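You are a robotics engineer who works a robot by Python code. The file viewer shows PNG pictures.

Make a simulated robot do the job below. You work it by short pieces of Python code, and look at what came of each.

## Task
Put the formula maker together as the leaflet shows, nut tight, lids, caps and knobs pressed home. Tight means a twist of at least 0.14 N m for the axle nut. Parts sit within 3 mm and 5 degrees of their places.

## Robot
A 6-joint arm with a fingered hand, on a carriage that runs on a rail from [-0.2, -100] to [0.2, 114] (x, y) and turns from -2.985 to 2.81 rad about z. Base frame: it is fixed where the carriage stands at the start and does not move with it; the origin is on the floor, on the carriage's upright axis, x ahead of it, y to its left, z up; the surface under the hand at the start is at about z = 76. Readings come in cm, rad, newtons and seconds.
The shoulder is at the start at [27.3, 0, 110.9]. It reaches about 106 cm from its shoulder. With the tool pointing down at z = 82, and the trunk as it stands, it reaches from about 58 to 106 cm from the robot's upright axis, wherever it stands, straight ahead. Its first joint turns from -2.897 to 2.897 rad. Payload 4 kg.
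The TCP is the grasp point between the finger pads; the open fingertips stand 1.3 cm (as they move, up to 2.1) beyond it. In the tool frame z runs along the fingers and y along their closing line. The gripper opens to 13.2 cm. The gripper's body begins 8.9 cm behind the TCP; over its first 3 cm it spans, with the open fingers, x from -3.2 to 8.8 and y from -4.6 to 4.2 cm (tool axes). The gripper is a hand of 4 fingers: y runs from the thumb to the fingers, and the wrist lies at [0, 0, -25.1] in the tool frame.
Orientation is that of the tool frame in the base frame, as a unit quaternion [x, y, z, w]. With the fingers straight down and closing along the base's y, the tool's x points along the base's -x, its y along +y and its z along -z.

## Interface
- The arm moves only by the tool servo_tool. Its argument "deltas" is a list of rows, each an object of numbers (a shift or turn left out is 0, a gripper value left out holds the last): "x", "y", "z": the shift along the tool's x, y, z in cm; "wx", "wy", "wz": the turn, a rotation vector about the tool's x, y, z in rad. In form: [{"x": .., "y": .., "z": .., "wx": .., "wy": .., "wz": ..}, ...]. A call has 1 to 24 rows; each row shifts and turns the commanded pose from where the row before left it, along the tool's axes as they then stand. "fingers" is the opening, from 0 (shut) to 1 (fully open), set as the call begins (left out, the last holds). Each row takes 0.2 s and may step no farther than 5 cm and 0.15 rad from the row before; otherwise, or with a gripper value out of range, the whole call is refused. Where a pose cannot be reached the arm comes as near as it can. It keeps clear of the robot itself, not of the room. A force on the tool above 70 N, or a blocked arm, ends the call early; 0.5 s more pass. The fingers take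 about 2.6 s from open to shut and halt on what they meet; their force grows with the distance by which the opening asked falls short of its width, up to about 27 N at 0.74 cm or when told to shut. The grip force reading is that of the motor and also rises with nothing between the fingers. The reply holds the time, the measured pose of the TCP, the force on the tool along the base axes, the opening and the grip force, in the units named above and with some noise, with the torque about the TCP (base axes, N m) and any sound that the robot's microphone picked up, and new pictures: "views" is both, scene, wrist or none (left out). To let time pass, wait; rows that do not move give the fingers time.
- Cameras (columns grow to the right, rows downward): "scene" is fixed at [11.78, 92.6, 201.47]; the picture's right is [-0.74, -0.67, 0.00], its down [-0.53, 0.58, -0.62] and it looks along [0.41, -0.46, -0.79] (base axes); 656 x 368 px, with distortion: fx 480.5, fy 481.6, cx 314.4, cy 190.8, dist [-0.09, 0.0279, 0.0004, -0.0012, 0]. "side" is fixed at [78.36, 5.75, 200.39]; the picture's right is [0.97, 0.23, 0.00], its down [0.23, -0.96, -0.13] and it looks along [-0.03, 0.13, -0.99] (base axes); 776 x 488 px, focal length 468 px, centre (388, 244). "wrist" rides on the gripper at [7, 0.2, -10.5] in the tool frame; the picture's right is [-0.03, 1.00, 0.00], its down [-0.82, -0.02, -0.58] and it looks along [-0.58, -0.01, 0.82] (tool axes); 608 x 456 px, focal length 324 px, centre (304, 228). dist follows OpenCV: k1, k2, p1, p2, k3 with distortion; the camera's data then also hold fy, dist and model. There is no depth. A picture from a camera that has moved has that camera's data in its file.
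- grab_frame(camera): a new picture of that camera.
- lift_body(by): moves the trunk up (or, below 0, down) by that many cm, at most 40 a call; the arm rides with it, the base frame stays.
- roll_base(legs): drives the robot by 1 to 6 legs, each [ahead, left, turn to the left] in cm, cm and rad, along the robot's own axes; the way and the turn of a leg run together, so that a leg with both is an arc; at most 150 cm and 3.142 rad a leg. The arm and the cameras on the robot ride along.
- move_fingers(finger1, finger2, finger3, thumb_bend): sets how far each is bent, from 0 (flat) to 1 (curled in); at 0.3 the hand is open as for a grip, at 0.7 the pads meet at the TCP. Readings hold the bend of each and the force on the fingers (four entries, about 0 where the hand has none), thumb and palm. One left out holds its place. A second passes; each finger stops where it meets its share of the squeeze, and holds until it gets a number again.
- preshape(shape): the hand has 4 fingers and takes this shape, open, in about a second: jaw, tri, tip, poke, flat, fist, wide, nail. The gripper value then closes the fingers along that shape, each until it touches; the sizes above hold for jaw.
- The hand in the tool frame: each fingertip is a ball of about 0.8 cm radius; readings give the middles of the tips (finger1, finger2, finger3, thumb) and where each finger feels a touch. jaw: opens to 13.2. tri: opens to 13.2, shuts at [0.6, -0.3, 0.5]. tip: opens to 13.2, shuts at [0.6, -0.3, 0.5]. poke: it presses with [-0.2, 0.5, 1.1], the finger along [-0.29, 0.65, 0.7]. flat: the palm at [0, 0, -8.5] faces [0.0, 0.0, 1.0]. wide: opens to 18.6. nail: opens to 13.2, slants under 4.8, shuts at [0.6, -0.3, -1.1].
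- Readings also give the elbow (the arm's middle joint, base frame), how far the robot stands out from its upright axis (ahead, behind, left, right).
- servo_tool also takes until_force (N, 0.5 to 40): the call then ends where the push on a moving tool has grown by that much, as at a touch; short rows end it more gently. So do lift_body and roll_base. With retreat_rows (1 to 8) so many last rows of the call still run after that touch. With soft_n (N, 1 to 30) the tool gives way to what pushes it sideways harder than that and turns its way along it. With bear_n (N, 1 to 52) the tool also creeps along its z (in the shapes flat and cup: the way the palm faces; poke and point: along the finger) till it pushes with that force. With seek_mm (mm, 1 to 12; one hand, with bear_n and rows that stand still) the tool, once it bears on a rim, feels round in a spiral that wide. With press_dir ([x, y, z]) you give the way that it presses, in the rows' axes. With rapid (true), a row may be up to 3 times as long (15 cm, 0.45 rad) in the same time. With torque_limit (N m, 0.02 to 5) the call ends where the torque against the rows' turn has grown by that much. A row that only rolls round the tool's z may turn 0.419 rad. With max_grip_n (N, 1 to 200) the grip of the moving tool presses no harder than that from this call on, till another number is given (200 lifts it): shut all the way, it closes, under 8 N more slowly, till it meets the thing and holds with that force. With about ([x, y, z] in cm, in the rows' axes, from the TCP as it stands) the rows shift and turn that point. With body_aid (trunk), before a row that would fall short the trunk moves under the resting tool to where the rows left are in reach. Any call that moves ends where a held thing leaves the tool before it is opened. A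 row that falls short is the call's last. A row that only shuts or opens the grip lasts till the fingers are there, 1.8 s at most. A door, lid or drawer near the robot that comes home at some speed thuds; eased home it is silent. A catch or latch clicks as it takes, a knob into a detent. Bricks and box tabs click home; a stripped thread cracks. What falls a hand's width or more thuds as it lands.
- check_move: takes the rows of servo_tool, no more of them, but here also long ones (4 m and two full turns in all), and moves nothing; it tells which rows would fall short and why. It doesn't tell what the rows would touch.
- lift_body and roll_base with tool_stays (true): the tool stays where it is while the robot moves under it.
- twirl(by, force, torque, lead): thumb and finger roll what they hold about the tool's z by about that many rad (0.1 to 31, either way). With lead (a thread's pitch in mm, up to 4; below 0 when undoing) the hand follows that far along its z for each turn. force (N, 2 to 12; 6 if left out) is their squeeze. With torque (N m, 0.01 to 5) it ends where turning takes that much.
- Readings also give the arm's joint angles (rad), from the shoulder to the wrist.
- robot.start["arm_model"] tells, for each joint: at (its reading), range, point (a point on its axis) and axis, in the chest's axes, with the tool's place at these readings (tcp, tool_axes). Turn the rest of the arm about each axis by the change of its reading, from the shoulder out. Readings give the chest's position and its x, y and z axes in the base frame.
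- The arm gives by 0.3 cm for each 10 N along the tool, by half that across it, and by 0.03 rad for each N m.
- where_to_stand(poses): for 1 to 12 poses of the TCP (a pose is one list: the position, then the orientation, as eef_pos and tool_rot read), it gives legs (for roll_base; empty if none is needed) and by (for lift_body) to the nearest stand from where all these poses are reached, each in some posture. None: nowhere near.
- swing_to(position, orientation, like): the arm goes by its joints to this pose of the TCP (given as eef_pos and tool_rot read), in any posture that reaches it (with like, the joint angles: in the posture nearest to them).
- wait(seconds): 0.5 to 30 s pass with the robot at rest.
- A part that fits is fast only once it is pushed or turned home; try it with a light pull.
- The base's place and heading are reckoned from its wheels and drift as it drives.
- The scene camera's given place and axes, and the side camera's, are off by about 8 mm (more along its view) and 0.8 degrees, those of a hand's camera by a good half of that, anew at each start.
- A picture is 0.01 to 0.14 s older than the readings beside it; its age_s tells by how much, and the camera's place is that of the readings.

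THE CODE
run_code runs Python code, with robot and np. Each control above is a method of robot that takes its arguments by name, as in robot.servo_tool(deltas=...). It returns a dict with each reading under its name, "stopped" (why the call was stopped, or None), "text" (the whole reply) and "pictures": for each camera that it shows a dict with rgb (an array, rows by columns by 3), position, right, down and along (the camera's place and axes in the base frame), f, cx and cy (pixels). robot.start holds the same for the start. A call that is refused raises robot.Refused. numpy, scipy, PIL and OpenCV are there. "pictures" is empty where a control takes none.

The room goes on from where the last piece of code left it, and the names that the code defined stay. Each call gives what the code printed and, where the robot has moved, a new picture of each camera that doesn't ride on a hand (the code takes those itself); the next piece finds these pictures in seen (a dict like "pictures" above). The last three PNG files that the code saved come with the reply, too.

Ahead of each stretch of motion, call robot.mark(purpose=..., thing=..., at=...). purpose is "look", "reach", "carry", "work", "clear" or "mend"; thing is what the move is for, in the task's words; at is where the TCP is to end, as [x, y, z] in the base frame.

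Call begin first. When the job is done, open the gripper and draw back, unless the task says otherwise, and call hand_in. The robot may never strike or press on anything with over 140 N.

Request:
begin()

```text
The code runs in /workdir/runs/start0.
clock: 0.0
eef_pos: [67.73, -31.69, 108.25]
tool_rot: [0.0, 1.0, -0.001, 0.0]
contact_force: [-1.3, -0.1, 0.2]
ft_torque: [0.01, 0.01, 0.0]
finger_gap: 13.18
grip_force: 0.1
shape: jaw
bend: [0.3, 0.3, 0.3, 0.3]
finger forces: [0.0, 0.0, 0.0, 0.0, 0.0, 0.0]
fingertips: [[1.73, 7.4, 0.49], [-1.8, 7.34, 0.59], [-1.74, -7.44, 0.44], [1.79, -7.41, 0.52]]
joint angles: [0.665, 0.326, 0.0, 1.801, 0.0, 1.014, -2.236]
elbow: [41.19, -10.74, 150.15]
trunk travel left (down, up): [-42.5, 20.3]
robot x, y, heading: [0.02, -0.11, -0.003]
stands out: [73.9, 30.0, 137.0, 123.1]
chest position: [27.33, -0.0, 110.92]
chest axes: [[1.0, 0.0, 0.0], [0.0, 1.0, 0.0], [0.0, 0.0, 1.0]]
at 0 s; pictures: scene, side
```

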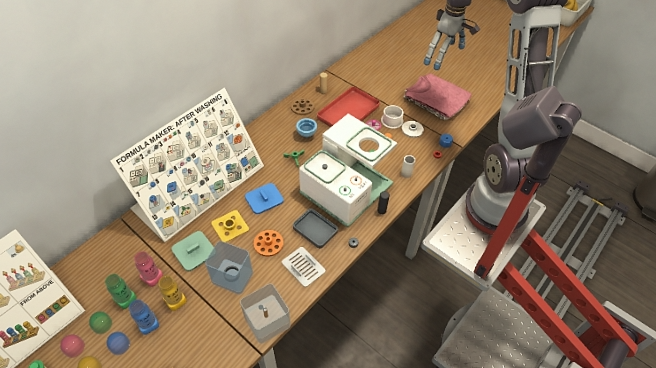

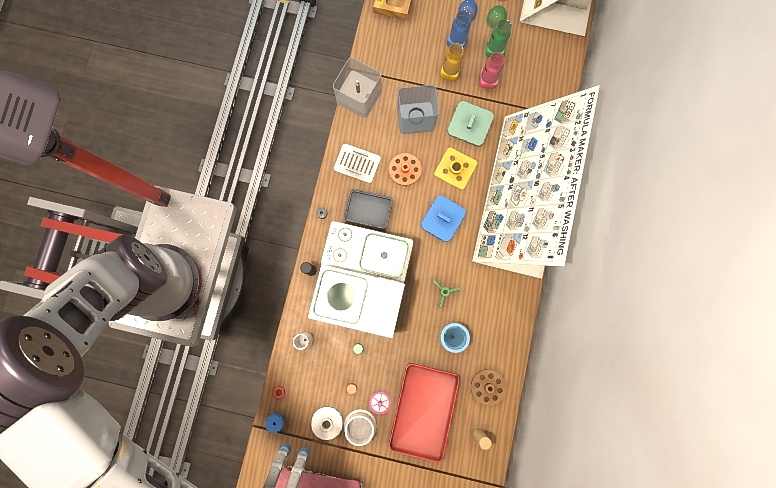

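```python
from PIL import Image
import cv2, json
print(robot.start.keys())
for k,v in robot.start.items():
    if k not in('pictures','text'): print(k,v)
for k,p in robot.start['pictures'].items():
    print(k,{a:b for a,b in p.items() if a!='rgb'})
w=robot.grab_frame(camera='wrist')
print(w.keys()); print(w['text'])
p=w['pictures']['wrist']
print({a:b for a,b in p.items() if a!='rgb'})
Image.fromarray(p['rgb']).save('w.png')
def crop(img,x0,y0,x1,y1,s,name):
    im=Image.fromarray(np.asarray(img).astype(np.uint8)).crop((x0,y0,x1,y1)).resize((int((x1-x0)*s),int((y1-y0)*s)),Image.LANCZOS); im.save(name); return im
crop(robot.start['pictures']['side']['rgb'],240,40,620,488,3,'side.png')
crop(robot.start['pictures']['scene']['rgb'],100,50,480,350,4,'scene.png')
```

```text
dict_keys(['stopped', 'text', 'clock', 'eef_pos', 'tool_rot', 'contact_force', 'ft_torque', 'finger_gap', 'grip_force', 'shape', 'bend', 'finger forces', 'fingertips', 'joint angles', 'elbow', 'trunk travel left (down, up)', 'robot x, y, heading', 'stands out', 'chest position', 'chest axes', 'pictures', 'arm_model'])
stopped None
clock 0.0
eef_pos [67.73, -31.69, 108.25]
tool_rot [0.0, 1.0, -0.001, 0.0]
contact_force [-1.3, -0.1, 0.2]
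ft_torque [0.01, 0.01, 0.0]
finger_gap 13.18
grip_force 0.1
shape jaw
bend [0.3, 0.3, 0.3, 0.3]
finger forces [0.0, 0.0, 0.0, 0.0, 0.0, 0.0]
fingertips [[1.73, 7.4, 0.49], [-1.8, 7.34, 0.59], [-1.74, -7.44, 0.44], [1.79, -7.41, 0.52]]
joint angles [0.665, 0.326, 0.0, 1.801, 0.0, 1.014, -2.236]
elbow [41.19, -10.74, 150.15]
trunk travel left (down, up) [-42.5, 20.3]
robot x, y, heading [0.02, -0.11, -0.003]
stands out [73.9, 30.0, 137.0, 123.1]
chest position [27.33, -0.0, 110.92]
chest axes [[1.0, 0.0, 0.0], [0.0, 1.0, 0.0], [0.0, 0.0, 1.0]]
arm_model {'at': [0.66514, 0.32707, 0.0, 1.80048, -0.00017, 1.01404, -2.23594], 'range': [[-2.86234, 2.86234], [-1.46608, 2.05949], [0.0, 0.0], [0.03491, 2.56563], [-2.86234, 2.86234], [-2.00713, 2.00713], [-3.00197, 3.00197]], 'point': [[0.0, 0.0, -16.25], [0.0, 0.0, 0.0], [3.21, -2.52, 12.05], [13.7, -10.75, 38.87], [23.4, -18.36, 35.91], [40.48, -31.76, 22.4], [40.48, -31.76, 15.4]], 'axis': [[0.0, 0.0, -1.0], [0.6172, 0.7868, 0.0], [0.0, 0.0, 0.0], [0.6172, 0.7868, 0.0], [0.668, -0.524, -0.5284], [0.6171, 0.7869, -0.0001], [0.0, -0.0001, -1.0]], 'slides': [False, False, False, False, False, False, False], 'tcp': [40.48, -31.76, -2.74], 'tool_axes': [[-1.0, 0.0, 0.0], [0.0, 1.0, -0.0001], [0.0, -0.0001, -1.0]]}
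scene {'position': array([ 11.78,  92.6 , 201.47]), 'right': array([-0.7438, -0.6684,  0.    ]), 'down': array([-0.5255,  0.5849, -0.6178]), 'along': array([ 0.4129, -0.4596, -0.7863]), 'f': 480.5, 'cx': 314.4, 'cy': 190.8, 'fy': 481.6, 'dist': array([-0.09  ,  0.0279,  0.0004, -0.0012,  0.    ]), 'model': 'radial', 'age_s': 0.033}
wrist {'position': array([ 60.74, -31.61, 118.74]), 'right': array([2.570e-02, 9.997e-01, 5.000e-04]), 'down': array([ 0.8152, -0.0213,  0.5789]), 'along': array([ 0.5787, -0.0145, -0.8155]), 'f': 324.5, 'cx': 304.0, 'cy': 228.0, 'age_s': 0.027}
side {'position': array([ 78.36,   5.75, 200.39]), 'right': array([0.9731, 0.2305, 0.    ]), 'down': array([ 0.2284, -0.9642, -0.1348]), 'along': array([-0.0311,  0.1311, -0.9909]), 'f': 467.6, 'cx': 388.0, 'cy': 244.0, 'age_s': 0.045}
dict_keys(['stopped', 'text', 'taken', 'pictures'])
taken
{'position': array([ 60.74, -31.61, 118.74]), 'right': array([2.570e-02, 9.997e-01, 5.000e-04]), 'down': array([ 0.8152, -0.0213,  0.5789]), 'along': array([ 0.5787, -0.0145, -0.8155]), 'f': 324.5, 'cx': 304.0, 'cy': 228.0, 'age_s': 0.027}
at 0 s; pictures: w.png, side.png, scene.png
```

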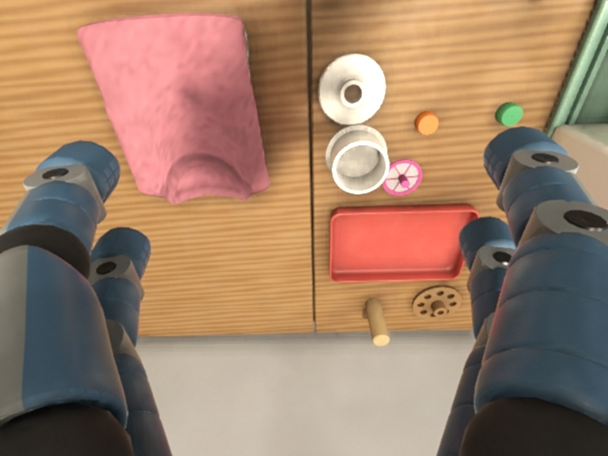

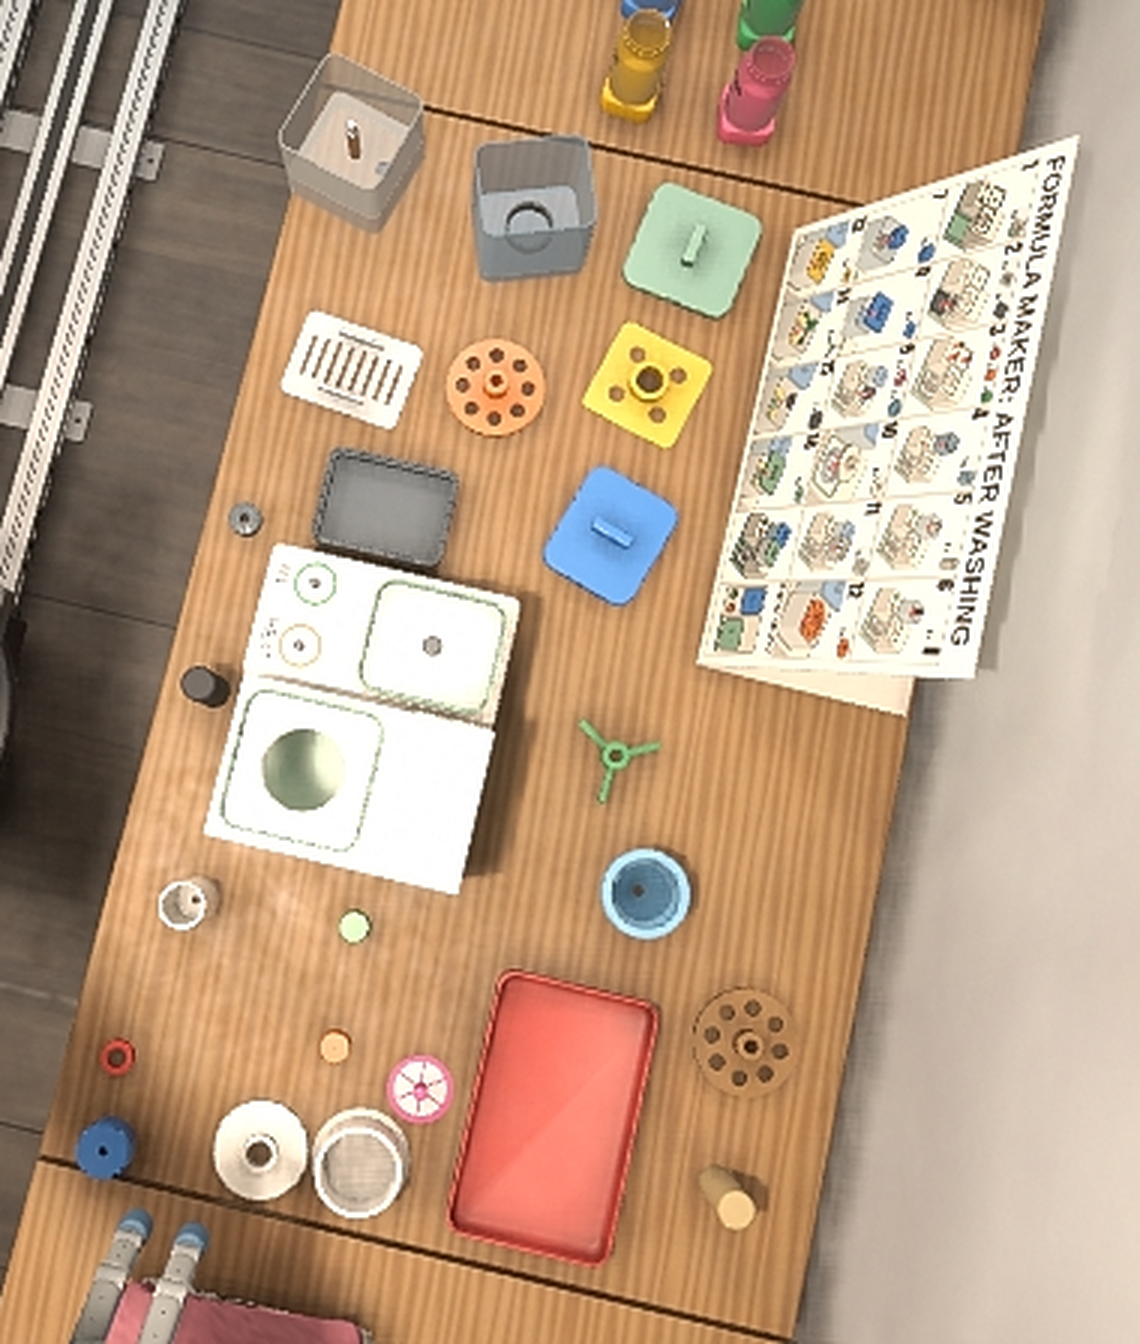

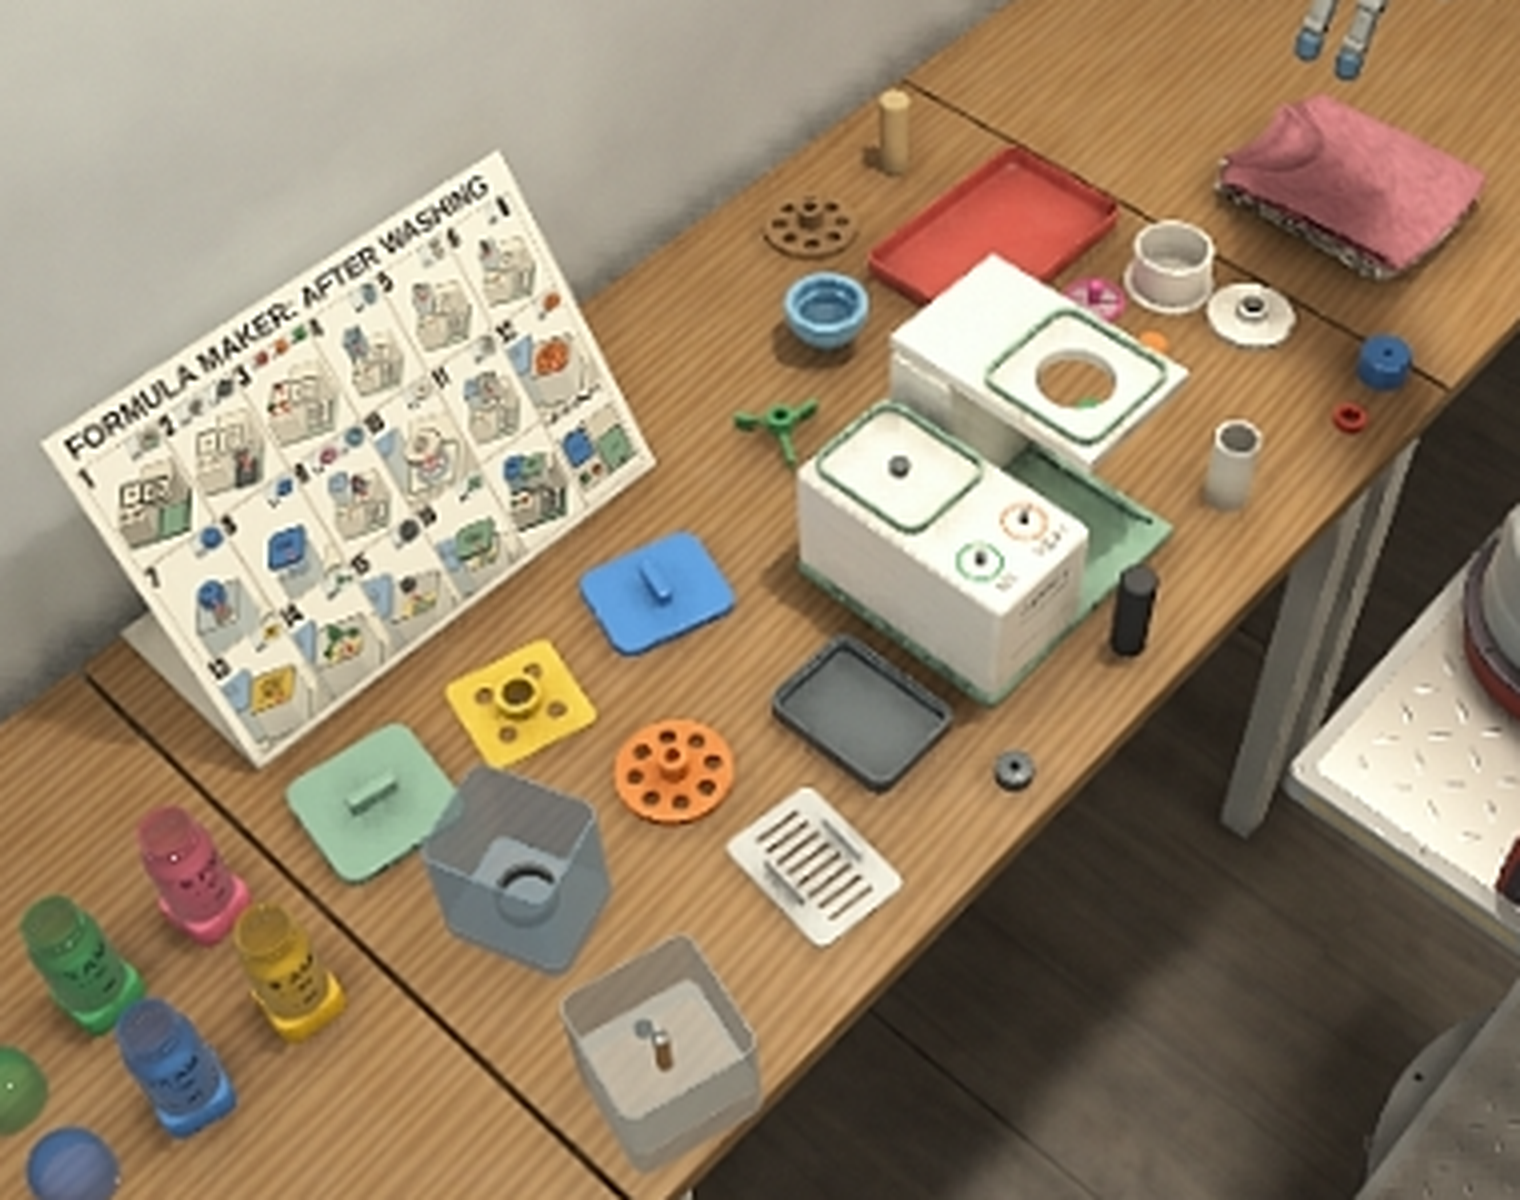

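```python
from scipy.spatial.transform import Rotation as Rot
np.set_printoptions(precision=2,suppress=True,linewidth=160)
def ray(p,u,v):
    fx=p['f']; fy=p.get('fy',fx)
    if 'dist' in p and p['dist'] is not None:
        K=np.array([[fx,0,p['cx']],[0,fy,p['cy']],[0,0,1.]])
        x,y=cv2.undistortPoints(np.array([[[u,v]]],float),K,np.array(p['dist'],float))[0,0]
    else:
        x=(u-p['cx'])/fx; y=(v-p['cy'])/fy
    d=np.array(p['along'])+x*np.array(p['right'])+y*np.array(p['down'])
    return np.array(p['position'],float),d/np.linalg.norm(d)
def onz(p,u,v,z):
    o,d=ray(p,u,v); return o+d*(z-o[2])/d[2]
def proj(p,X):
    X=np.atleast_2d(np.array(X,float))-np.array(p['position'])
    x=X@np.array(p['right']); y=X@np.array(p['down']); z=X@np.array(p['along'])
    x=x/z;y=y/z
    fx=p['f']; fy=p.get('fy',fx)
    if 'dist' in p and p['dist'] is not None:
        k1,k2,p1,p2,k3=p['dist']; r2=x*x+y*y; g=1+k1*r2+k2*r2*r2+k3*r2**3
        x,y=x*g+2*p1*x*y+p2*(r2+2*x*x), y*g+p1*(r2+2*y*y)+2*p2*x*y
    return np.stack([fx*x+p['cx'],fy*y+p['cy']],1)
def tri(obs):
    A=np.zeros((3,3));b=np.zeros(3); rs=[]
    for p,u,v in obs:
        o,d=ray(p,u,v); M=np.eye(3)-np.outer(d,d); A+=M;b+=M@o; rs.append((o,M))
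    X=np.linalg.solve(A,b); return X,[round(float(np.linalg.norm(M@(X-o))),2) for o,M in rs]
S0=robot.start['pictures']['side']; C0=robot.start['pictures']['scene']; W0=robot.start['pictures']['wrist']
sd=lambda x,y:(S0,240+x/3-0.33,40+y/3-0.33)
sc=lambda x,y:(C0,100+x/4-0.375,50+y/4-0.375)
pairs={'leafTL':((1080,135),(42,441)),'leafTR':((975,677),(499,150)),'leafBL':((793,231),(258,768)),'leafBR':((697,662),(657,463)),
'knobpinG':((315,582),(980,557)),'knobpinO':((299,645),(1024,517)),'tankport':((432,645),(899,465)),'hole':((303,769),(1076,381)),
'headFR':((205,831),(1188,372)),'headBR':((459,892),(993,255)),'bodyFL':((275,546),(1003,612)),'bodyBL':((521,596),(798,470)),
'nut':((245,519),(1014,767)),'black':((202,685),(1138,580)),'whitetube':((182,903),(1238,438)),'red':((117,1056),(1350,413)),'bluecap':((102,1151),(1387,353)),
'whitelid':((259,1154),(1252,305)),'whitecup':((358,1171),(1174,247)),'pink':((420,1090),(1095,288)),'orangeknob':((336,1046),(1153,342)),'bluebowl':((646,893),(826,305)),
'stirrer':((616,755),(779,413)),'bluelid':((612,534),(655,580)),'yellow':((649,379),(517,690)),'orangewheel':((496,381),(673,754)),'greenlid':((694,243),(371,790)),
'axle':((352,126),(661,1036)),'tankhole':((528,226),(527,885)),'grate':((352,369),(814,866)),'tray':((386,508),(862,708)),'brown':((750,1046),(811,207)),'wood':((736,1210),(894,100))}
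for k,(a,b) in pairs.items():
    print(k,*tri([sd(*a),sc(*b)]))
```

```text
leafTL [113.15  64.62 102.44] [0.49, 0.49]
leafTR [112.48  22.91 102.8 ] [0.18, 0.18]
leafBL [98.12 64.88 76.22] [0.62, 0.62]
leafBR [97.33 23.09 76.96] [0.2, 0.2]
knobpinG [64.28 20.53 89.51] [0.12, 0.12]
knobpinO [64.27 15.32 89.49] [0.12, 0.12]
tankport [74.61 17.78 89.6 ] [0.18, 0.18]
hole [67.42  5.81 94.7 ] [0.01, 0.01]
headFR [61.44 -0.34 95.11] [0.07, 0.07]
headBR [80.8  -0.32 95.2 ] [0.06, 0.06]
bodyFL [60.24 22.75 88.52] [0.07, 0.07]
bodyBL [80.48 23.2  89.17] [0.0, 0.0]
nut [55.2  26.33 76.88] [0.16, 0.16]
black [56.42 10.6  83.97] [0.01, 0.01]
whitetube [59.27 -7.04 83.65] [0.04, 0.04]
red [ 56.11 -21.34  77.48] [0.09, 0.09]
bluecap [ 57.14 -28.72  78.71] [0.06, 0.06]
whitelid [ 69.9  -26.05  78.22] [0.03, 0.03]
whitecup [ 78.26 -24.74  81.08] [0.04, 0.04]
pink [ 81.8  -17.87  78.49] [0.0, 0.0]
orangeknob [ 73.99 -16.17  78.03] [0.1, 0.1]
bluebowl [96.46  2.53 81.46] [0.14, 0.14]
stirrer [91.91 13.34 79.33] [0.27, 0.27]
bluelid [87.6  32.48 77.96] [0.36, 0.36]
yellow [87.84 47.21 77.89] [0.42, 0.42]
orangewheel [74.38 43.53 78.61] [0.29, 0.29]
greenlid [89.15 60.73 77.94] [0.46, 0.46]
axle [56.89 61.56 83.7 ] [0.19, 0.19]
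tankhole [74.04 58.44 78.77] [0.44, 0.44]
grate [61.11 42.38 75.86] [0.21, 0.21]
tray [67.3  30.19 77.14] [0.18, 0.18]
brown [107.89  -7.79  79.45] [0.16, 0.16]
wood [107.91 -19.61  85.18] [0.13, 0.13]
at 0 s; pictures: none, as the robot has not moved
```

```python
from scipy.optimize import least_squares
AM=robot.start['arm_model']
q_at=np.array(AM['at']); q_rng=np.array(AM['range']); PT=np.array(AM['point']); AX=np.array(AM['axis'])
tcp0=np.array(AM['tcp']); R_t0=np.array(AM['tool_axes']).T
def fk(q,all_=False):
    R=np.eye(3);t=np.zeros(3); pts=[]
    for i in range(7):
        pts.append(R@PT[i]+t)
        if i==2: continue
        a=AX[i]/np.linalg.norm(AX[i])
        Ri=Rot.from_rotvec(a*(q[i]-q_at[i])).as_matrix()
        t=t+R@(PT[i]-Ri@PT[i]); R=R@Ri
    if all_: return R@tcp0+t,R@R_t0,np.array(pts)
    return R@tcp0+t,R@R_t0
idx=[0,1,3,4,5,6]
def ik(pos,R,chest,head=0,q0=None):
    Rc=Rot.from_euler('z',head).as_matrix()
    pl=Rc.T@(np.array(pos)-chest); Rl=Rc.T@R
    if q0 is None:
        a=-np.arctan2(pl[1],pl[0]); yaw=np.arctan2(-Rl[1,0],-Rl[0,0])
        q7=-1.571-a-yaw
        while q7<-3.14: q7+=2*np.pi
        q0=np.array([a,0.5,0,1.6,0,1.0,np.clip(q7,-2.99,2.99)])
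    def f(x):
        q=np.zeros(7);q[idx]=x; p,Rr=fk(q)
        return np.r_[p-pl,20*Rot.from_matrix(Rr@Rl.T).as_rotvec()]
    r=least_squares(f,np.clip(np.array(q0)[idx],q_rng[idx,0]+1e-3,q_rng[idx,1]-1e-3),bounds=(q_rng[idx,0],q_rng[idx,1]))
    q=np.zeros(7);q[idx]=r.x
    return q,np.linalg.norm(r.fun)
RD=np.diag([-1.,1,-1])
def Rdown(yaw_deg=0,tilt_deg=0,side_deg=0):
    # yaw about world z (ccw), tilt: fingers swing toward -tool x (forward)
    return Rot.from_euler('z',yaw_deg,degrees=True).as_matrix()@Rot.from_euler('x',side_deg,degrees=True).as_matrix()@Rot.from_euler('y',-tilt_deg,degrees=True).as_matrix()@RD
print(Rdown(0,25))
tg={'nut':(55.2,26.3,77),'nutup':(55.2,26.3,100),'black':(56.4,10.6,82),'blackup':(56.4,10.6,105),'tube':(59.3,-7,82),'tubeup':(59.3,-7,105),'cap':(57,-28.7,78),'pink':(81.8,-18,78),'bowl':(96.5,2.5,80),'bowlup':(96.5,2.5,102),'glid':(89,60.7,78),'glidup':(89,60.7,110),'cont':(57,61.5,82),'pin':(64.3,20.5,90),'hole':(67.4,5.8,96),'holeup':(67.4,5.8,115)}
for by,head,dz in [(20,0,0),(20,0,10),(20,0,-10),(5,0.6,0),(0,0.8,0),(35,-0.6,0),(-5,1.0,0)]:
    ch=np.array([27.3*np.cos(head),by+27.3*np.sin(head),110.9+dz])
    print(by,head,dz,ch,{k:(round(ik(v,RD,ch,head)[0][3],2),round(ik(v,RD,ch,head)[1],1)) for k,v in tg.items()})
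```

```text
[[-0.91  0.    0.42]
 [ 0.    1.    0.  ]
 [-0.42  0.   -0.91]]
20 0 0 [ 27.3  20.  110.9] {'nut': (np.float64(2.57), np.float64(0.5)), 'nutup': (np.float64(2.53), np.float64(0.0)), 'black': (np.float64(2.56), np.float64(0.0)), 'blackup': (np.float64(2.42), np.float64(0.0)), 'tube': (np.float64(2.25), np.float64(0.0)), 'tubeup': (np.float64(2.13), np.float64(0.0)), 'cap': (np.float64(1.75), np.float64(0.0)), 'pink': (np.float64(1.38), np.float64(0.0)), 'bowl': (np.float64(1.15), np.float64(0.0)), 'bowlup': (np.float64(1.05), np.float64(0.0)), 'glid': (np.float64(0.98), np.float64(0.0)), 'glidup': (np.float64(0.71), np.float64(0.0)), 'cont': (np.float64(1.97), np.float64(0.0)), 'pin': (np.float64(2.39), np.float64(0.0)), 'hole': (np.float64(2.2), np.float64(0.0)), 'holeup': (np.float64(1.95), np.float64(0.0))}
20 0 10 [ 27.3  20.  120.9] {'nut': (np.float64(2.47), np.float64(0.0)), 'nutup': (np.float64(2.57), np.float64(1.2)), 'black': (np.float64(2.49), np.float64(0.0)), 'blackup': (np.float64(2.53), np.float64(0.0)), 'tube': (np.float64(2.19), np.float64(0.0)), 'tubeup': (np.float64(2.22), np.float64(0.0)), 'cap': (np.float64(1.67), np.float64(0.0)), 'pink': (np.float64(1.29), np.float64(0.0)), 'bowl': (np.float64(1.06), np.float64(0.0)), 'bowlup': (np.float64(1.14), np.float64(0.0)), 'glid': (np.float64(0.87), np.float64(0.0)), 'glidup': (np.float64(0.92), np.float64(0.0)), 'cont': (np.float64(1.91), np.float64(0.0)), 'pin': (np.float64(2.38), np.float64(0.0)), 'hole': (np.float64(2.23), np.float64(0.0)), 'holeup': (np.float64(2.11), np.float64(0.0))}
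20 0 -10 [ 27.3  20.  100.9] {'nut': (np.float64(2.57), np.float64(1.3)), 'nutup': (np.float64(2.38), np.float64(0.0)), 'black': (np.float64(2.55), np.float64(0.0)), 'blackup': (np.float64(2.24), np.float64(0.0)), 'tube': (np.float64(2.24), np.float64(0.0)), 'tubeup': (np.float64(1.97), np.float64(0.0)), 'cap': (np.float64(1.77), np.float64(0.0)), 'pink': (np.float64(1.4), np.float64(0.0)), 'bowl': (np.float64(1.15), np.float64(0.0)), 'bowlup': (np.float64(0.86), np.float64(0.0)), 'glid': (np.float64(1.01), np.float64(0.0)), 'glidup': (np.float64(0.2), np.float64(0.7)), 'cont': (np.float64(1.96), np.float64(0.0)), 'pin': (np.float64(2.32), np.float64(0.0)), 'hole': (np.float64(2.09), np.float64(0.0)), 'holeup': (np.float64(1.74), np.float64(0.0))}
5 0.6 0 [ 22.53  20.41 110.9 ] {'nut': (np.float64(2.47), np.float64(0.0)), 'nutup': (np.float64(2.42), np.float64(0.0)), 'black': (np.float64(2.44), np.float64(0.0)), 'blackup': (np.float64(2.3), np.float64(0.0)), 'tube': (np.float64(2.13), np.float64(0.0)), 'tubeup': (np.float64(2.01), np.float64(0.0)), 'cap': (np.float64(1.64), np.float64(0.0)), 'pink': (np.float64(1.18), np.float64(0.0)), 'bowl': (np.float64(0.84), np.float64(0.0)), 'bowlup': (np.float64(0.71), np.float64(0.0)), 'glid': (np.float64(0.68), np.float64(0.0)), 'glidup': (np.float64(0.2), np.float64(0.6)), 'cont': (np.float64(1.88), np.float64(0.0)), 'pin': (np.float64(2.25), np.float64(0.0)), 'hole': (np.float64(2.06), np.float64(0.0)), 'holeup': (np.float64(1.82), np.float64(0.0))}
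0 0.8 0 [ 19.02  19.58 110.9 ] {'nut': (np.float64(2.37), np.float64(0.0)), 'nutup': (np.float64(2.32), np.float64(0.0)), 'black': (np.float64(2.35), np.float64(0.0)), 'blackup': (np.float64(2.22), np.float64(0.0)), 'tube': (np.float64(2.05), np.float64(0.0)), 'tubeup': (np.float64(1.94), np.float64(0.0)), 'cap': (np.float64(1.59), np.float64(0.0)), 'pink': (np.float64(1.03), np.float64(0.0)), 'bowl': (np.float64(0.49), np.float64(0.0)), 'bowlup': (np.float64(0.2), np.float64(0.4)), 'glid': (np.float64(0.2), np.float64(0.7)), 'glidup': (np.float64(0.2), np.float64(2.7)), 'cont': (np.float64(1.78), np.float64(0.0)), 'pin': (np.float64(2.14), np.float64(0.0)), 'hole': (np.float64(1.96), np.float64(0.0)), 'holeup': (np.float64(1.73), np.float64(0.0))}
35 -0.6 0 [ 22.53  19.59 110.9 ] {'nut': (np.float64(2.46), np.float64(0.0)), 'nutup': (np.float64(2.41), np.float64(0.0)), 'black': (np.float64(2.44), np.float64(0.0)), 'blackup': (np.float64(2.31), np.float64(0.0)), 'tube': (np.float64(2.14), np.float64(0.0)), 'tubeup': (np.float64(2.03), np.float64(0.0)), 'cap': (np.float64(1.67), np.float64(0.0)), 'pink': (np.float64(1.2), np.float64(0.0)), 'bowl': (np.float64(0.86), np.float64(0.0)), 'bowlup': (np.float64(0.73), np.float64(0.0)), 'glid': (np.float64(0.63), np.float64(0.0)), 'glidup': (np.float64(0.2), np.float64(0.9)), 'cont': (np.float64(1.86), np.float64(0.0)), 'pin': (np.float64(2.25), np.float64(0.0)), 'hole': (np.float64(2.07), np.float64(0.0)), 'holeup': (np.float64(1.83), np.float64(0.0))}
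-5 1.0 0 [ 14.75  17.97 110.9 ] {'nut': (np.float64(2.24), np.float64(0.0)), 'nutup': (np.float64(2.2), np.float64(0.0)), 'black': (np.float64(2.23), np.float64(0.0)), 'blackup': (np.float64(2.11), np.float64(0.0)), 'tube': (np.float64(1.97), np.float64(0.0)), 'tubeup': (np.float64(1.85), np.float64(0.0)), 'cap': (np.float64(1.53), np.float64(0.0)), 'pink': (np.float64(0.83), np.float64(0.0)), 'bowl': (np.float64(0.2), np.float64(1.9)), 'bowlup': (np.float64(0.2), np.float64(2.7)), 'glid': (np.float64(0.2), np.float64(3.5)), 'glidup': (np.float64(0.2), np.float64(5.4)), 'cont': (np.float64(1.63), np.float64(0.0)), 'pin': (np.float64(2.01), np.float64(0.0)), 'hole': (np.float64(1.84), np.float64(0.0)), 'holeup': (np.float64(1.61), np.float64(0.0))}
at 0 s; pictures: none, as the robot has not moved
```

```python
import pickle
ST={'last':robot.start,'cp':None,'cR':None}
LOG=[]; PICS={}
def Rof(r): return Rot.from_quat(r['tool_rot']).as_matrix()
def brief(r):
    R=Rof(r); yaw=np.degrees(np.arctan2(-R[0,1],R[1,1]))
    s=f"t={r['clock']} pos={r['eef_pos']} z_ax={np.round(R[:,2],3).tolist()} yaw={yaw:.1f} F={r['contact_force']} T={r['ft_torque']} gap={r['finger_gap']} grip={r['grip_force']} ff={r['finger forces']}"
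    if r['stopped']: s+=' STOP:'+str(r['stopped'])
    known=('clock','eef_pos','tool_rot','contact_force','ft_torque','finger_gap','grip_force','shape','bend','finger forces','fingertips','joint angles','elbow','trunk travel','robot x','stands out','chest ')
    ex=[l for l in r['text'].split('\n') if l.strip() and not l.startswith(known)]
    if ex: s+='\n   | '+' | '.join(ex)
    print(s)
def upd(r,show=True):
    ST['last']=r; LOG.append({k:v for k,v in r.items() if k!='pictures'})
    if show: brief(r)
    return r
def wpic(name,n=4,cam='wrist',save=True,s=2):
    ps=[robot.grab_frame(camera=cam)['pictures'][cam] for i in range(n)]
    p=dict(ps[-1]); p['rgb']=np.mean([x['rgb'].astype(float) for x in ps],0).round().astype(np.uint8)
    for k in('position','right','down','along'): p[k]=np.mean([x[k] for x in ps],0)
    p['tcp']=np.array(ST['last']['eef_pos']); p['R']=Rof(ST['last']); p['q']=ST['last']['joint angles']
    PICS[name]=p
    if save:
        h,w=p['rgb'].shape[:2]; crop(p['rgb'],0,0,w,h,s,name+'.png')
    return p
robot.mark(purpose='look',thing='leaflet',at=[67.7,-15.7,108.2])
r=upd(robot.roll_base(legs=[[0,16,0]]))
print(r['text'])
p=wpic('w1'); print({a:b for a,b in p.items() if a!='rgb'})
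```

```text
t=1.6 pos=[67.81, -15.64, 108.21] z_ax=[0.0, -0.002, -1.0] yaw=-0.0 F=[0.0, 0.7, -0.1] T=[0.01, 0.02, 0.01] gap=13.18 grip=0.0 ff=[0.0, 0.0, 0.0, 0.1, 0.1, 0.0]
clock: 1.6
eef_pos: [67.81, -15.64, 108.21]
tool_rot: [0.0, 1.0, -0.001, 0.0]
contact_force: [0.0, 0.7, -0.1]
ft_torque: [0.01, 0.02, 0.01]
finger_gap: 13.18
grip_force: 0.0
shape: jaw
bend: [0.3, 0.3, 0.3, 0.3]
finger forces: [0.0, 0.0, 0.0, 0.1, 0.1, 0.0]
fingertips: [[1.73, 7.4, 0.49], [-1.8, 7.34, 0.59], [-1.74, -7.44, 0.44], [1.79, -7.41, 0.52]]
joint angles: [0.665, 0.326, 0.0, 1.801, 0.0, 1.014, -2.236]
elbow: [40.87, 5.27, 149.8]
trunk travel left (down, up): [-42.5, 20.3]
robot x, y, heading: [-0.0, 16.1, -0.003]
stands out: [73.9, 30.0, 120.9, 139.1]
chest position: [27.33, 16.05, 110.89]
chest axes: [[1.0, 0.0, 0.0], [0.0, 1.0, 0.0], [0.0, 0.0, 1.0]]
{'position': array([ 60.71, -15.54, 118.69]), 'right': array([0.03, 1.  , 0.  ]), 'down': array([ 0.82, -0.02,  0.58]), 'along': array([ 0.58, -0.01, -0.82]), 'f': 324.5, 'cx': 304.0, 'cy': 228.0, 'age_s': 0.026, 'tcp': array([ 67.81, -15.64, 108.21]), 'R': array([[-1.,  0.,  0.],
       [ 0.,  1., -0.],
       [-0., -0., -1.]]), 'q': [0.665, 0.326, 0.0, 1.801, 0.0, 1.014, -2.236]}
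at 2 s; pictures: scene, side, w1.png
```

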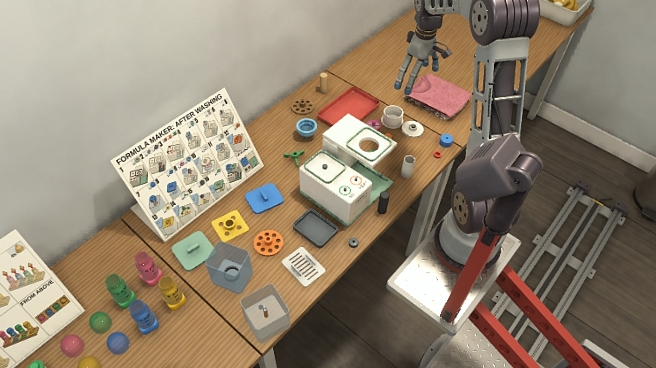

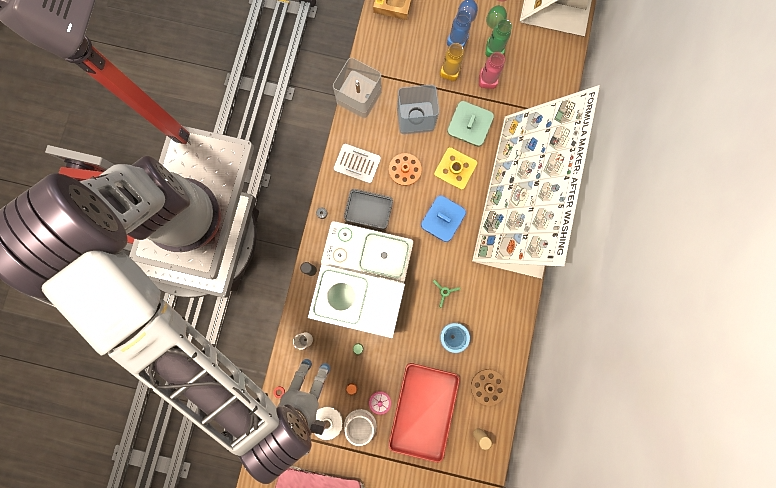

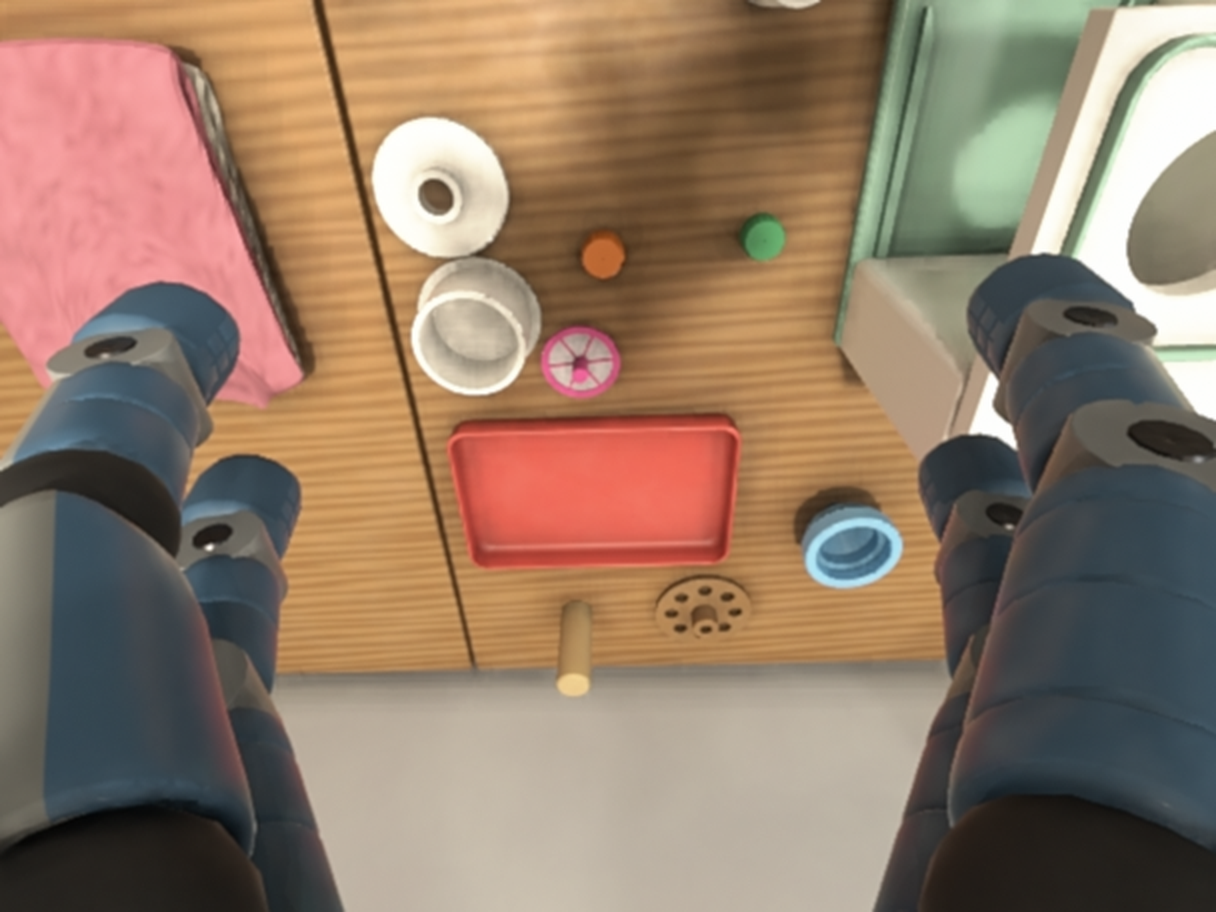

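```python
from scipy.spatial.transform import Slerp
def cur():
    r=ST['last']; pm=np.array(r['eef_pos']); Rm=Rof(r)
    if ST['cp'] is not None: return ST['cp'].copy(),ST['cR'].copy()
    return pm,Rm
def resync():
    ST['cp']=None; ST['cR']=None
def plan(wps,step=4.0,astep=0.12,blend=3.0,ease=True,start=None):
    """wps: list of (pos,R or None). returns list of poses along a corner-rounded path"""
    p0,R0=cur() if start is None else start
    P=[p0];Rs=[R0]
    for p,R in wps:
        P.append(np.array(p,float)); Rs.append(Rs[-1] if R is None else R)
    # dense path with parameter u
    n=len(P)-1
    sl=Slerp(np.arange(n+1),Rot.from_matrix(np.array(Rs)))
    L=[max(np.linalg.norm(P[i+1]-P[i]),1e-6) for i in range(n)]
    us=[];pts=[]
    def lin(u):
        i=min(int(u),n-1); return P[i]+(u-i)*(P[i+1]-P[i])
    bl=blend if hasattr(blend,'__len__') else [blend]*(n-1)
    U=np.linspace(0,n,n*200+1); D=np.array([lin(u) for u in U])
    for k in range(1,n):
        b=min(bl[k-1],0.5*L[k-1],0.5*L[k])
        if b<1e-3: continue
        ua=k-b/L[k-1]; ub=k+b/L[k]; A=lin(ua);B=lin(ub)
        for j,u in enumerate(U):
            if ua<u<ub:
                t=0.5*(u-ua)/(k-ua) if u<k else 0.5+0.5*(u-k)/(ub-k)
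                D[j]=(1-t)**2*A+2*t*(1-t)*P[k]+t*t*B
    RR=sl(U)
    da=(RR[1:]*RR[:-1].inv()).magnitude()
    st=step if hasattr(step,'__len__') else [step]*n
    stu=np.array([st[min(int(u),n-1)] for u in (U[1:]+U[:-1])/2])
    ds=np.maximum(np.linalg.norm(np.diff(D,axis=0),axis=1)/stu,da/astep)
    s=np.r_[0,np.cumsum(ds+1e-9)]
    T=s[-1]
    if ease and T>2.5:
        N=int(np.ceil(T+1.0)); w=np.ones(N); w[0]=0.5; w[-1]=0.5
    else:
        N=max(1,int(np.ceil(T-1e-6))); w=np.ones(N)
    ss=np.cumsum(w)/w.sum()*T
    uu=np.clip(np.interp(ss,s,U),0,n)
    out=[(np.array([np.interp(u,U,D[:,k]) for k in range(3)]),sl(u).as_matrix()) for u in uu]
    out[-1]=(P[-1],Rs[-1])
    return out
def torows(poses,start=None):
    p,R=cur() if start is None else start; rows=[]
    for p2,R2 in poses:
        d=R.T@(p2-p); w=Rot.from_matrix(R.T@R2).as_rotvec()
        rows.append(dict(x=float(d[0]),y=float(d[1]),z=float(d[2]),wx=float(w[0]),wy=float(w[1]),wz=float(w[2]))); p,R=p2,R2
    return rows
def iktest(poses):
    q=np.array(ST['last']['joint angles']); ch=np.array(ST['last']['chest position']); worst=0; qs=[]
    for p,R in poses:
        q,e=ik(p,R,ch,0,q); worst=max(worst,e); qs.append(q)
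    return worst,np.array(qs)
def go(wps,step=4.0,astep=0.12,blend=3.0,hold=0,show=True,ease=True,force=False,**kw):
    poses=plan(wps,step,astep,blend,ease)
    e,qs=iktest(poses)
    if e>0.15 and not force:
        print('IK problem',e); print(qs); raise RuntimeError('ik')
    poses+= [poses[-1]]*hold
    while poses:
        n=len(poses); m=n if n<=24 else int(np.ceil(n/np.ceil(n/24)))
        part,poses=poses[:m],poses[m:]
        r=robot.servo_tool(deltas=torows(part),**kw)
        upd(r,show and (not poses or bool(r['stopped'])))
        if r['stopped'] or any(k in kw for k in('bear_n','soft_n')): resync()
        else: ST['cp'],ST['cR']=part[-1][0].copy(),part[-1][1].copy()
        if r['stopped']: break
    return r
ST['cp']=np.array([67.81,-15.69,108.18]); ST['cR']=RD.copy()
robot.mark(purpose='look',thing='leaflet',at=[71,10,107])
r=go([((71,10,107),Rdown(0,0))])
p=wpic('w2')
```

```text
t=4.2 pos=[71.04, 9.82, 107.11] z_ax=[0.0, -0.002, -1.0] yaw=-0.0 F=[0.2, 0.1, 0.8] T=[-0.01, 0.0, 0.0] gap=13.18 grip=0.0 ff=[0.0, 0.0, 0.0, 0.0, 0.0, 0.0]
   | joints allow a turn about the tool's z of: [4.712, -1.222]
at 4 s; pictures: scene, side, w2.png
```

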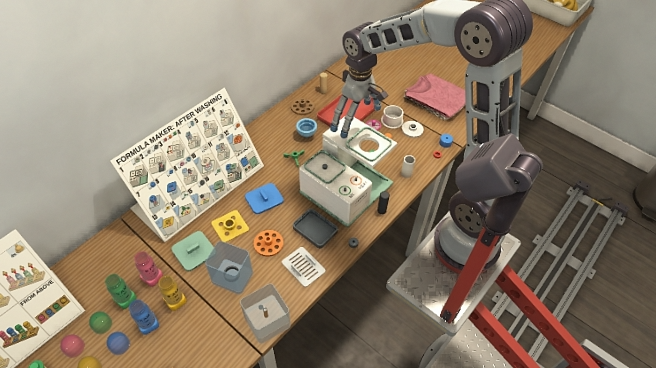

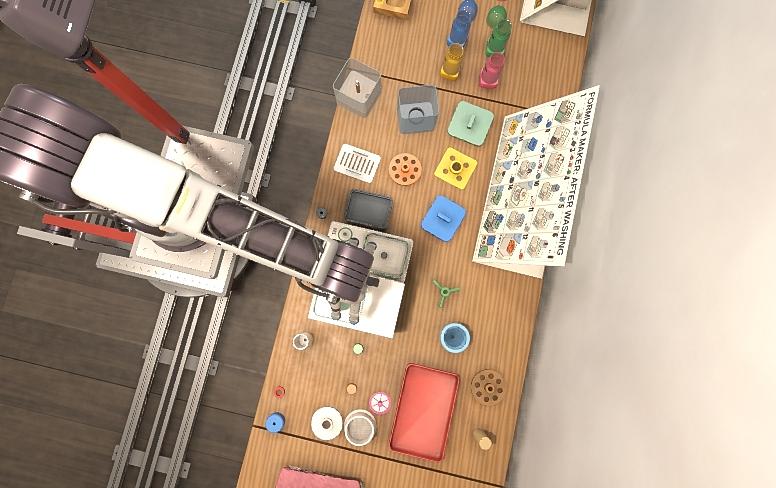

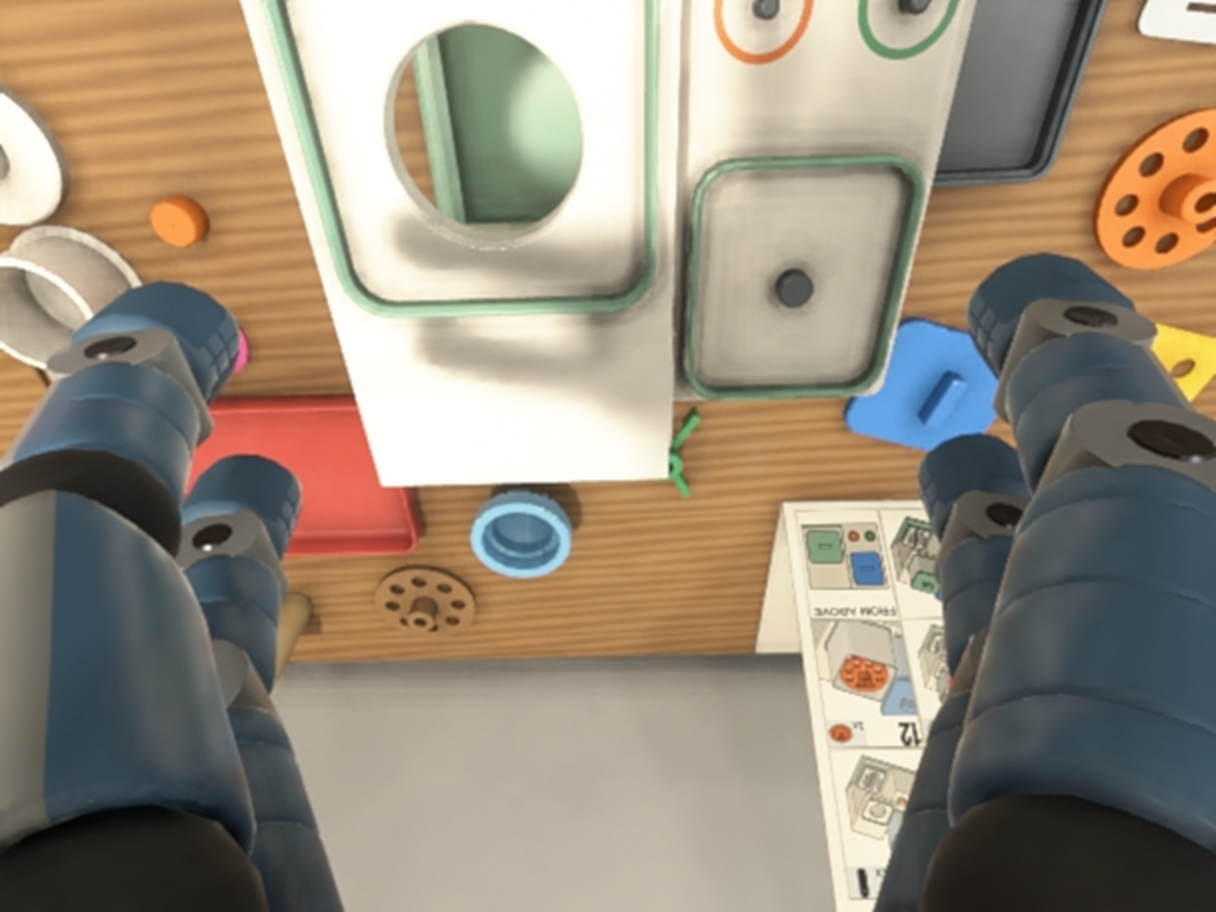

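```python
robot.mark(purpose='look',thing='leaflet',at=[97.5,33.5,93])
r=go([((86,26,102),Rdown(0,15)),((97.5,33.5,93),Rdown(0,25))],blend=8)
p=wpic('L1',n=8,save=False)
im=np.ascontiguousarray(p['rgb'][::-1,::-1])
crop(im,100,0,508,456,3,'L1.png')
```

```text
t=6.9 pos=[97.31, 33.39, 93.05] z_ax=[0.424, -0.002, -0.906] yaw=-0.1 F=[-0.1, 0.6, 0.2] T=[-0.01, -0.02, 0.01] gap=13.18 grip=0.1 ff=[0.1, 0.0, 0.0, 0.1, 0.0, 0.0]
   | joints allow a turn about the tool's z of: [4.014, -1.92]
at 7 s; pictures: scene, side, L1.png
```

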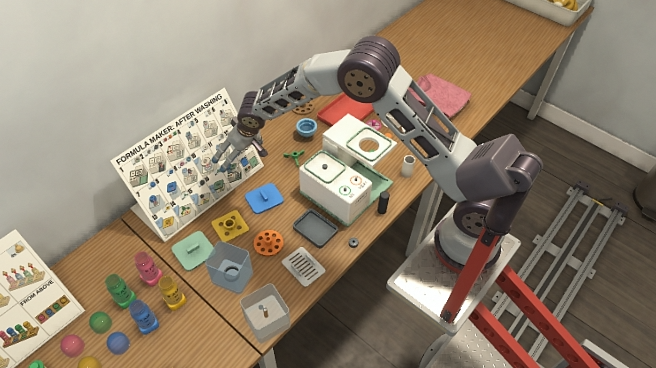

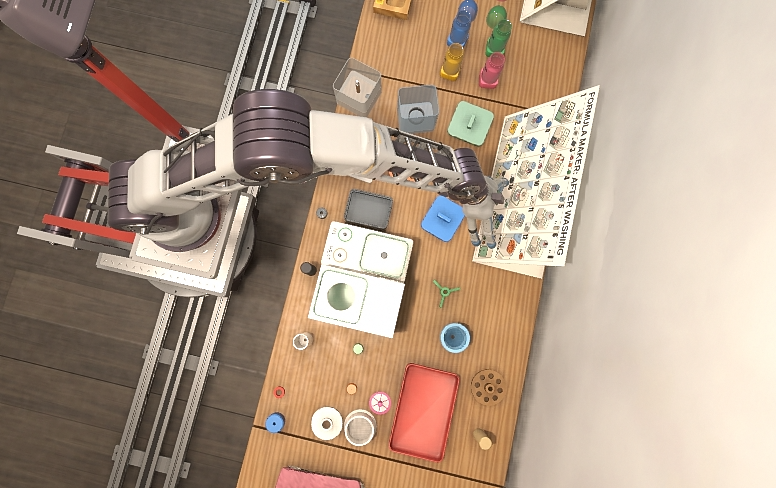

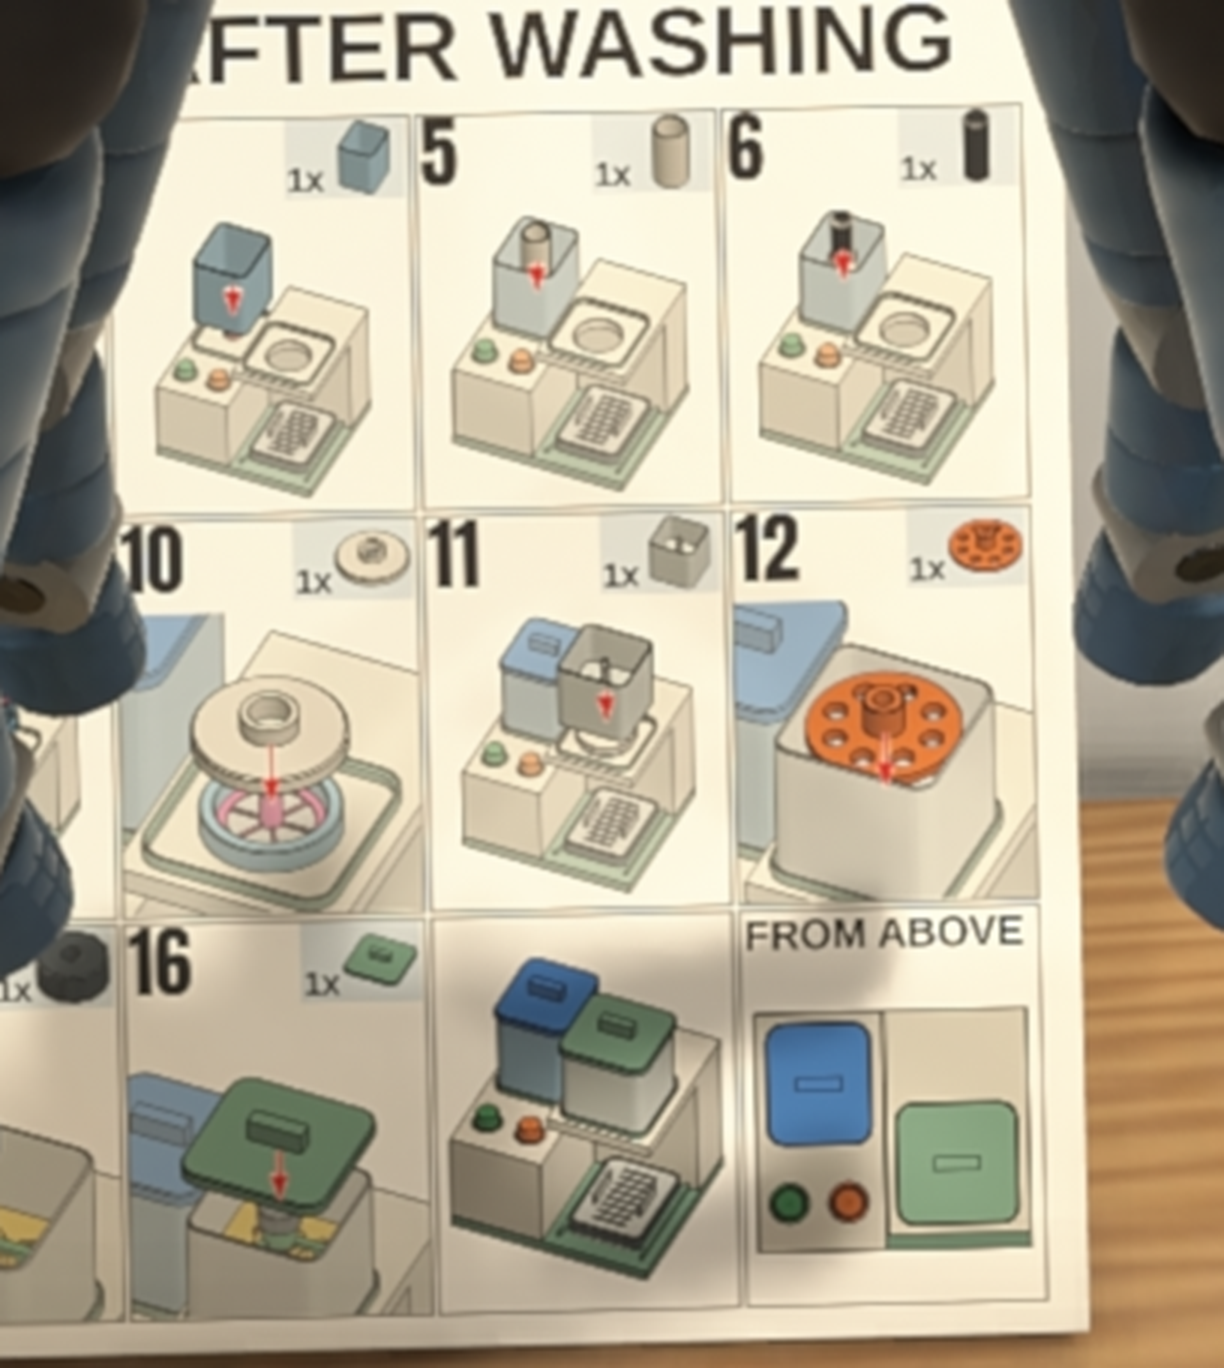

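```python
robot.mark(purpose='look',thing='leaflet',at=[97.5,53.3,93])
r=go([((97.5,53.3,93),Rdown(0,25))])
p=wpic('L2',n=8,save=False)
im=np.ascontiguousarray(p['rgb'][::-1,::-1])
crop(im,100,0,508,456,3,'L2.png')
```

```text
t=8.4 pos=[97.65, 53.21, 93.16] z_ax=[0.424, -0.002, -0.906] yaw=-0.1 F=[0.2, 0.3, 0.3] T=[-0.04, 0.01, -0.02] gap=13.18 grip=0.1 ff=[0.1, 0.0, 0.0, 0.0, 0.1, 0.0]
   | joints allow a turn about the tool's z of: [3.665, -2.269]
at 8 s; pictures: scene, side, L2.png
```

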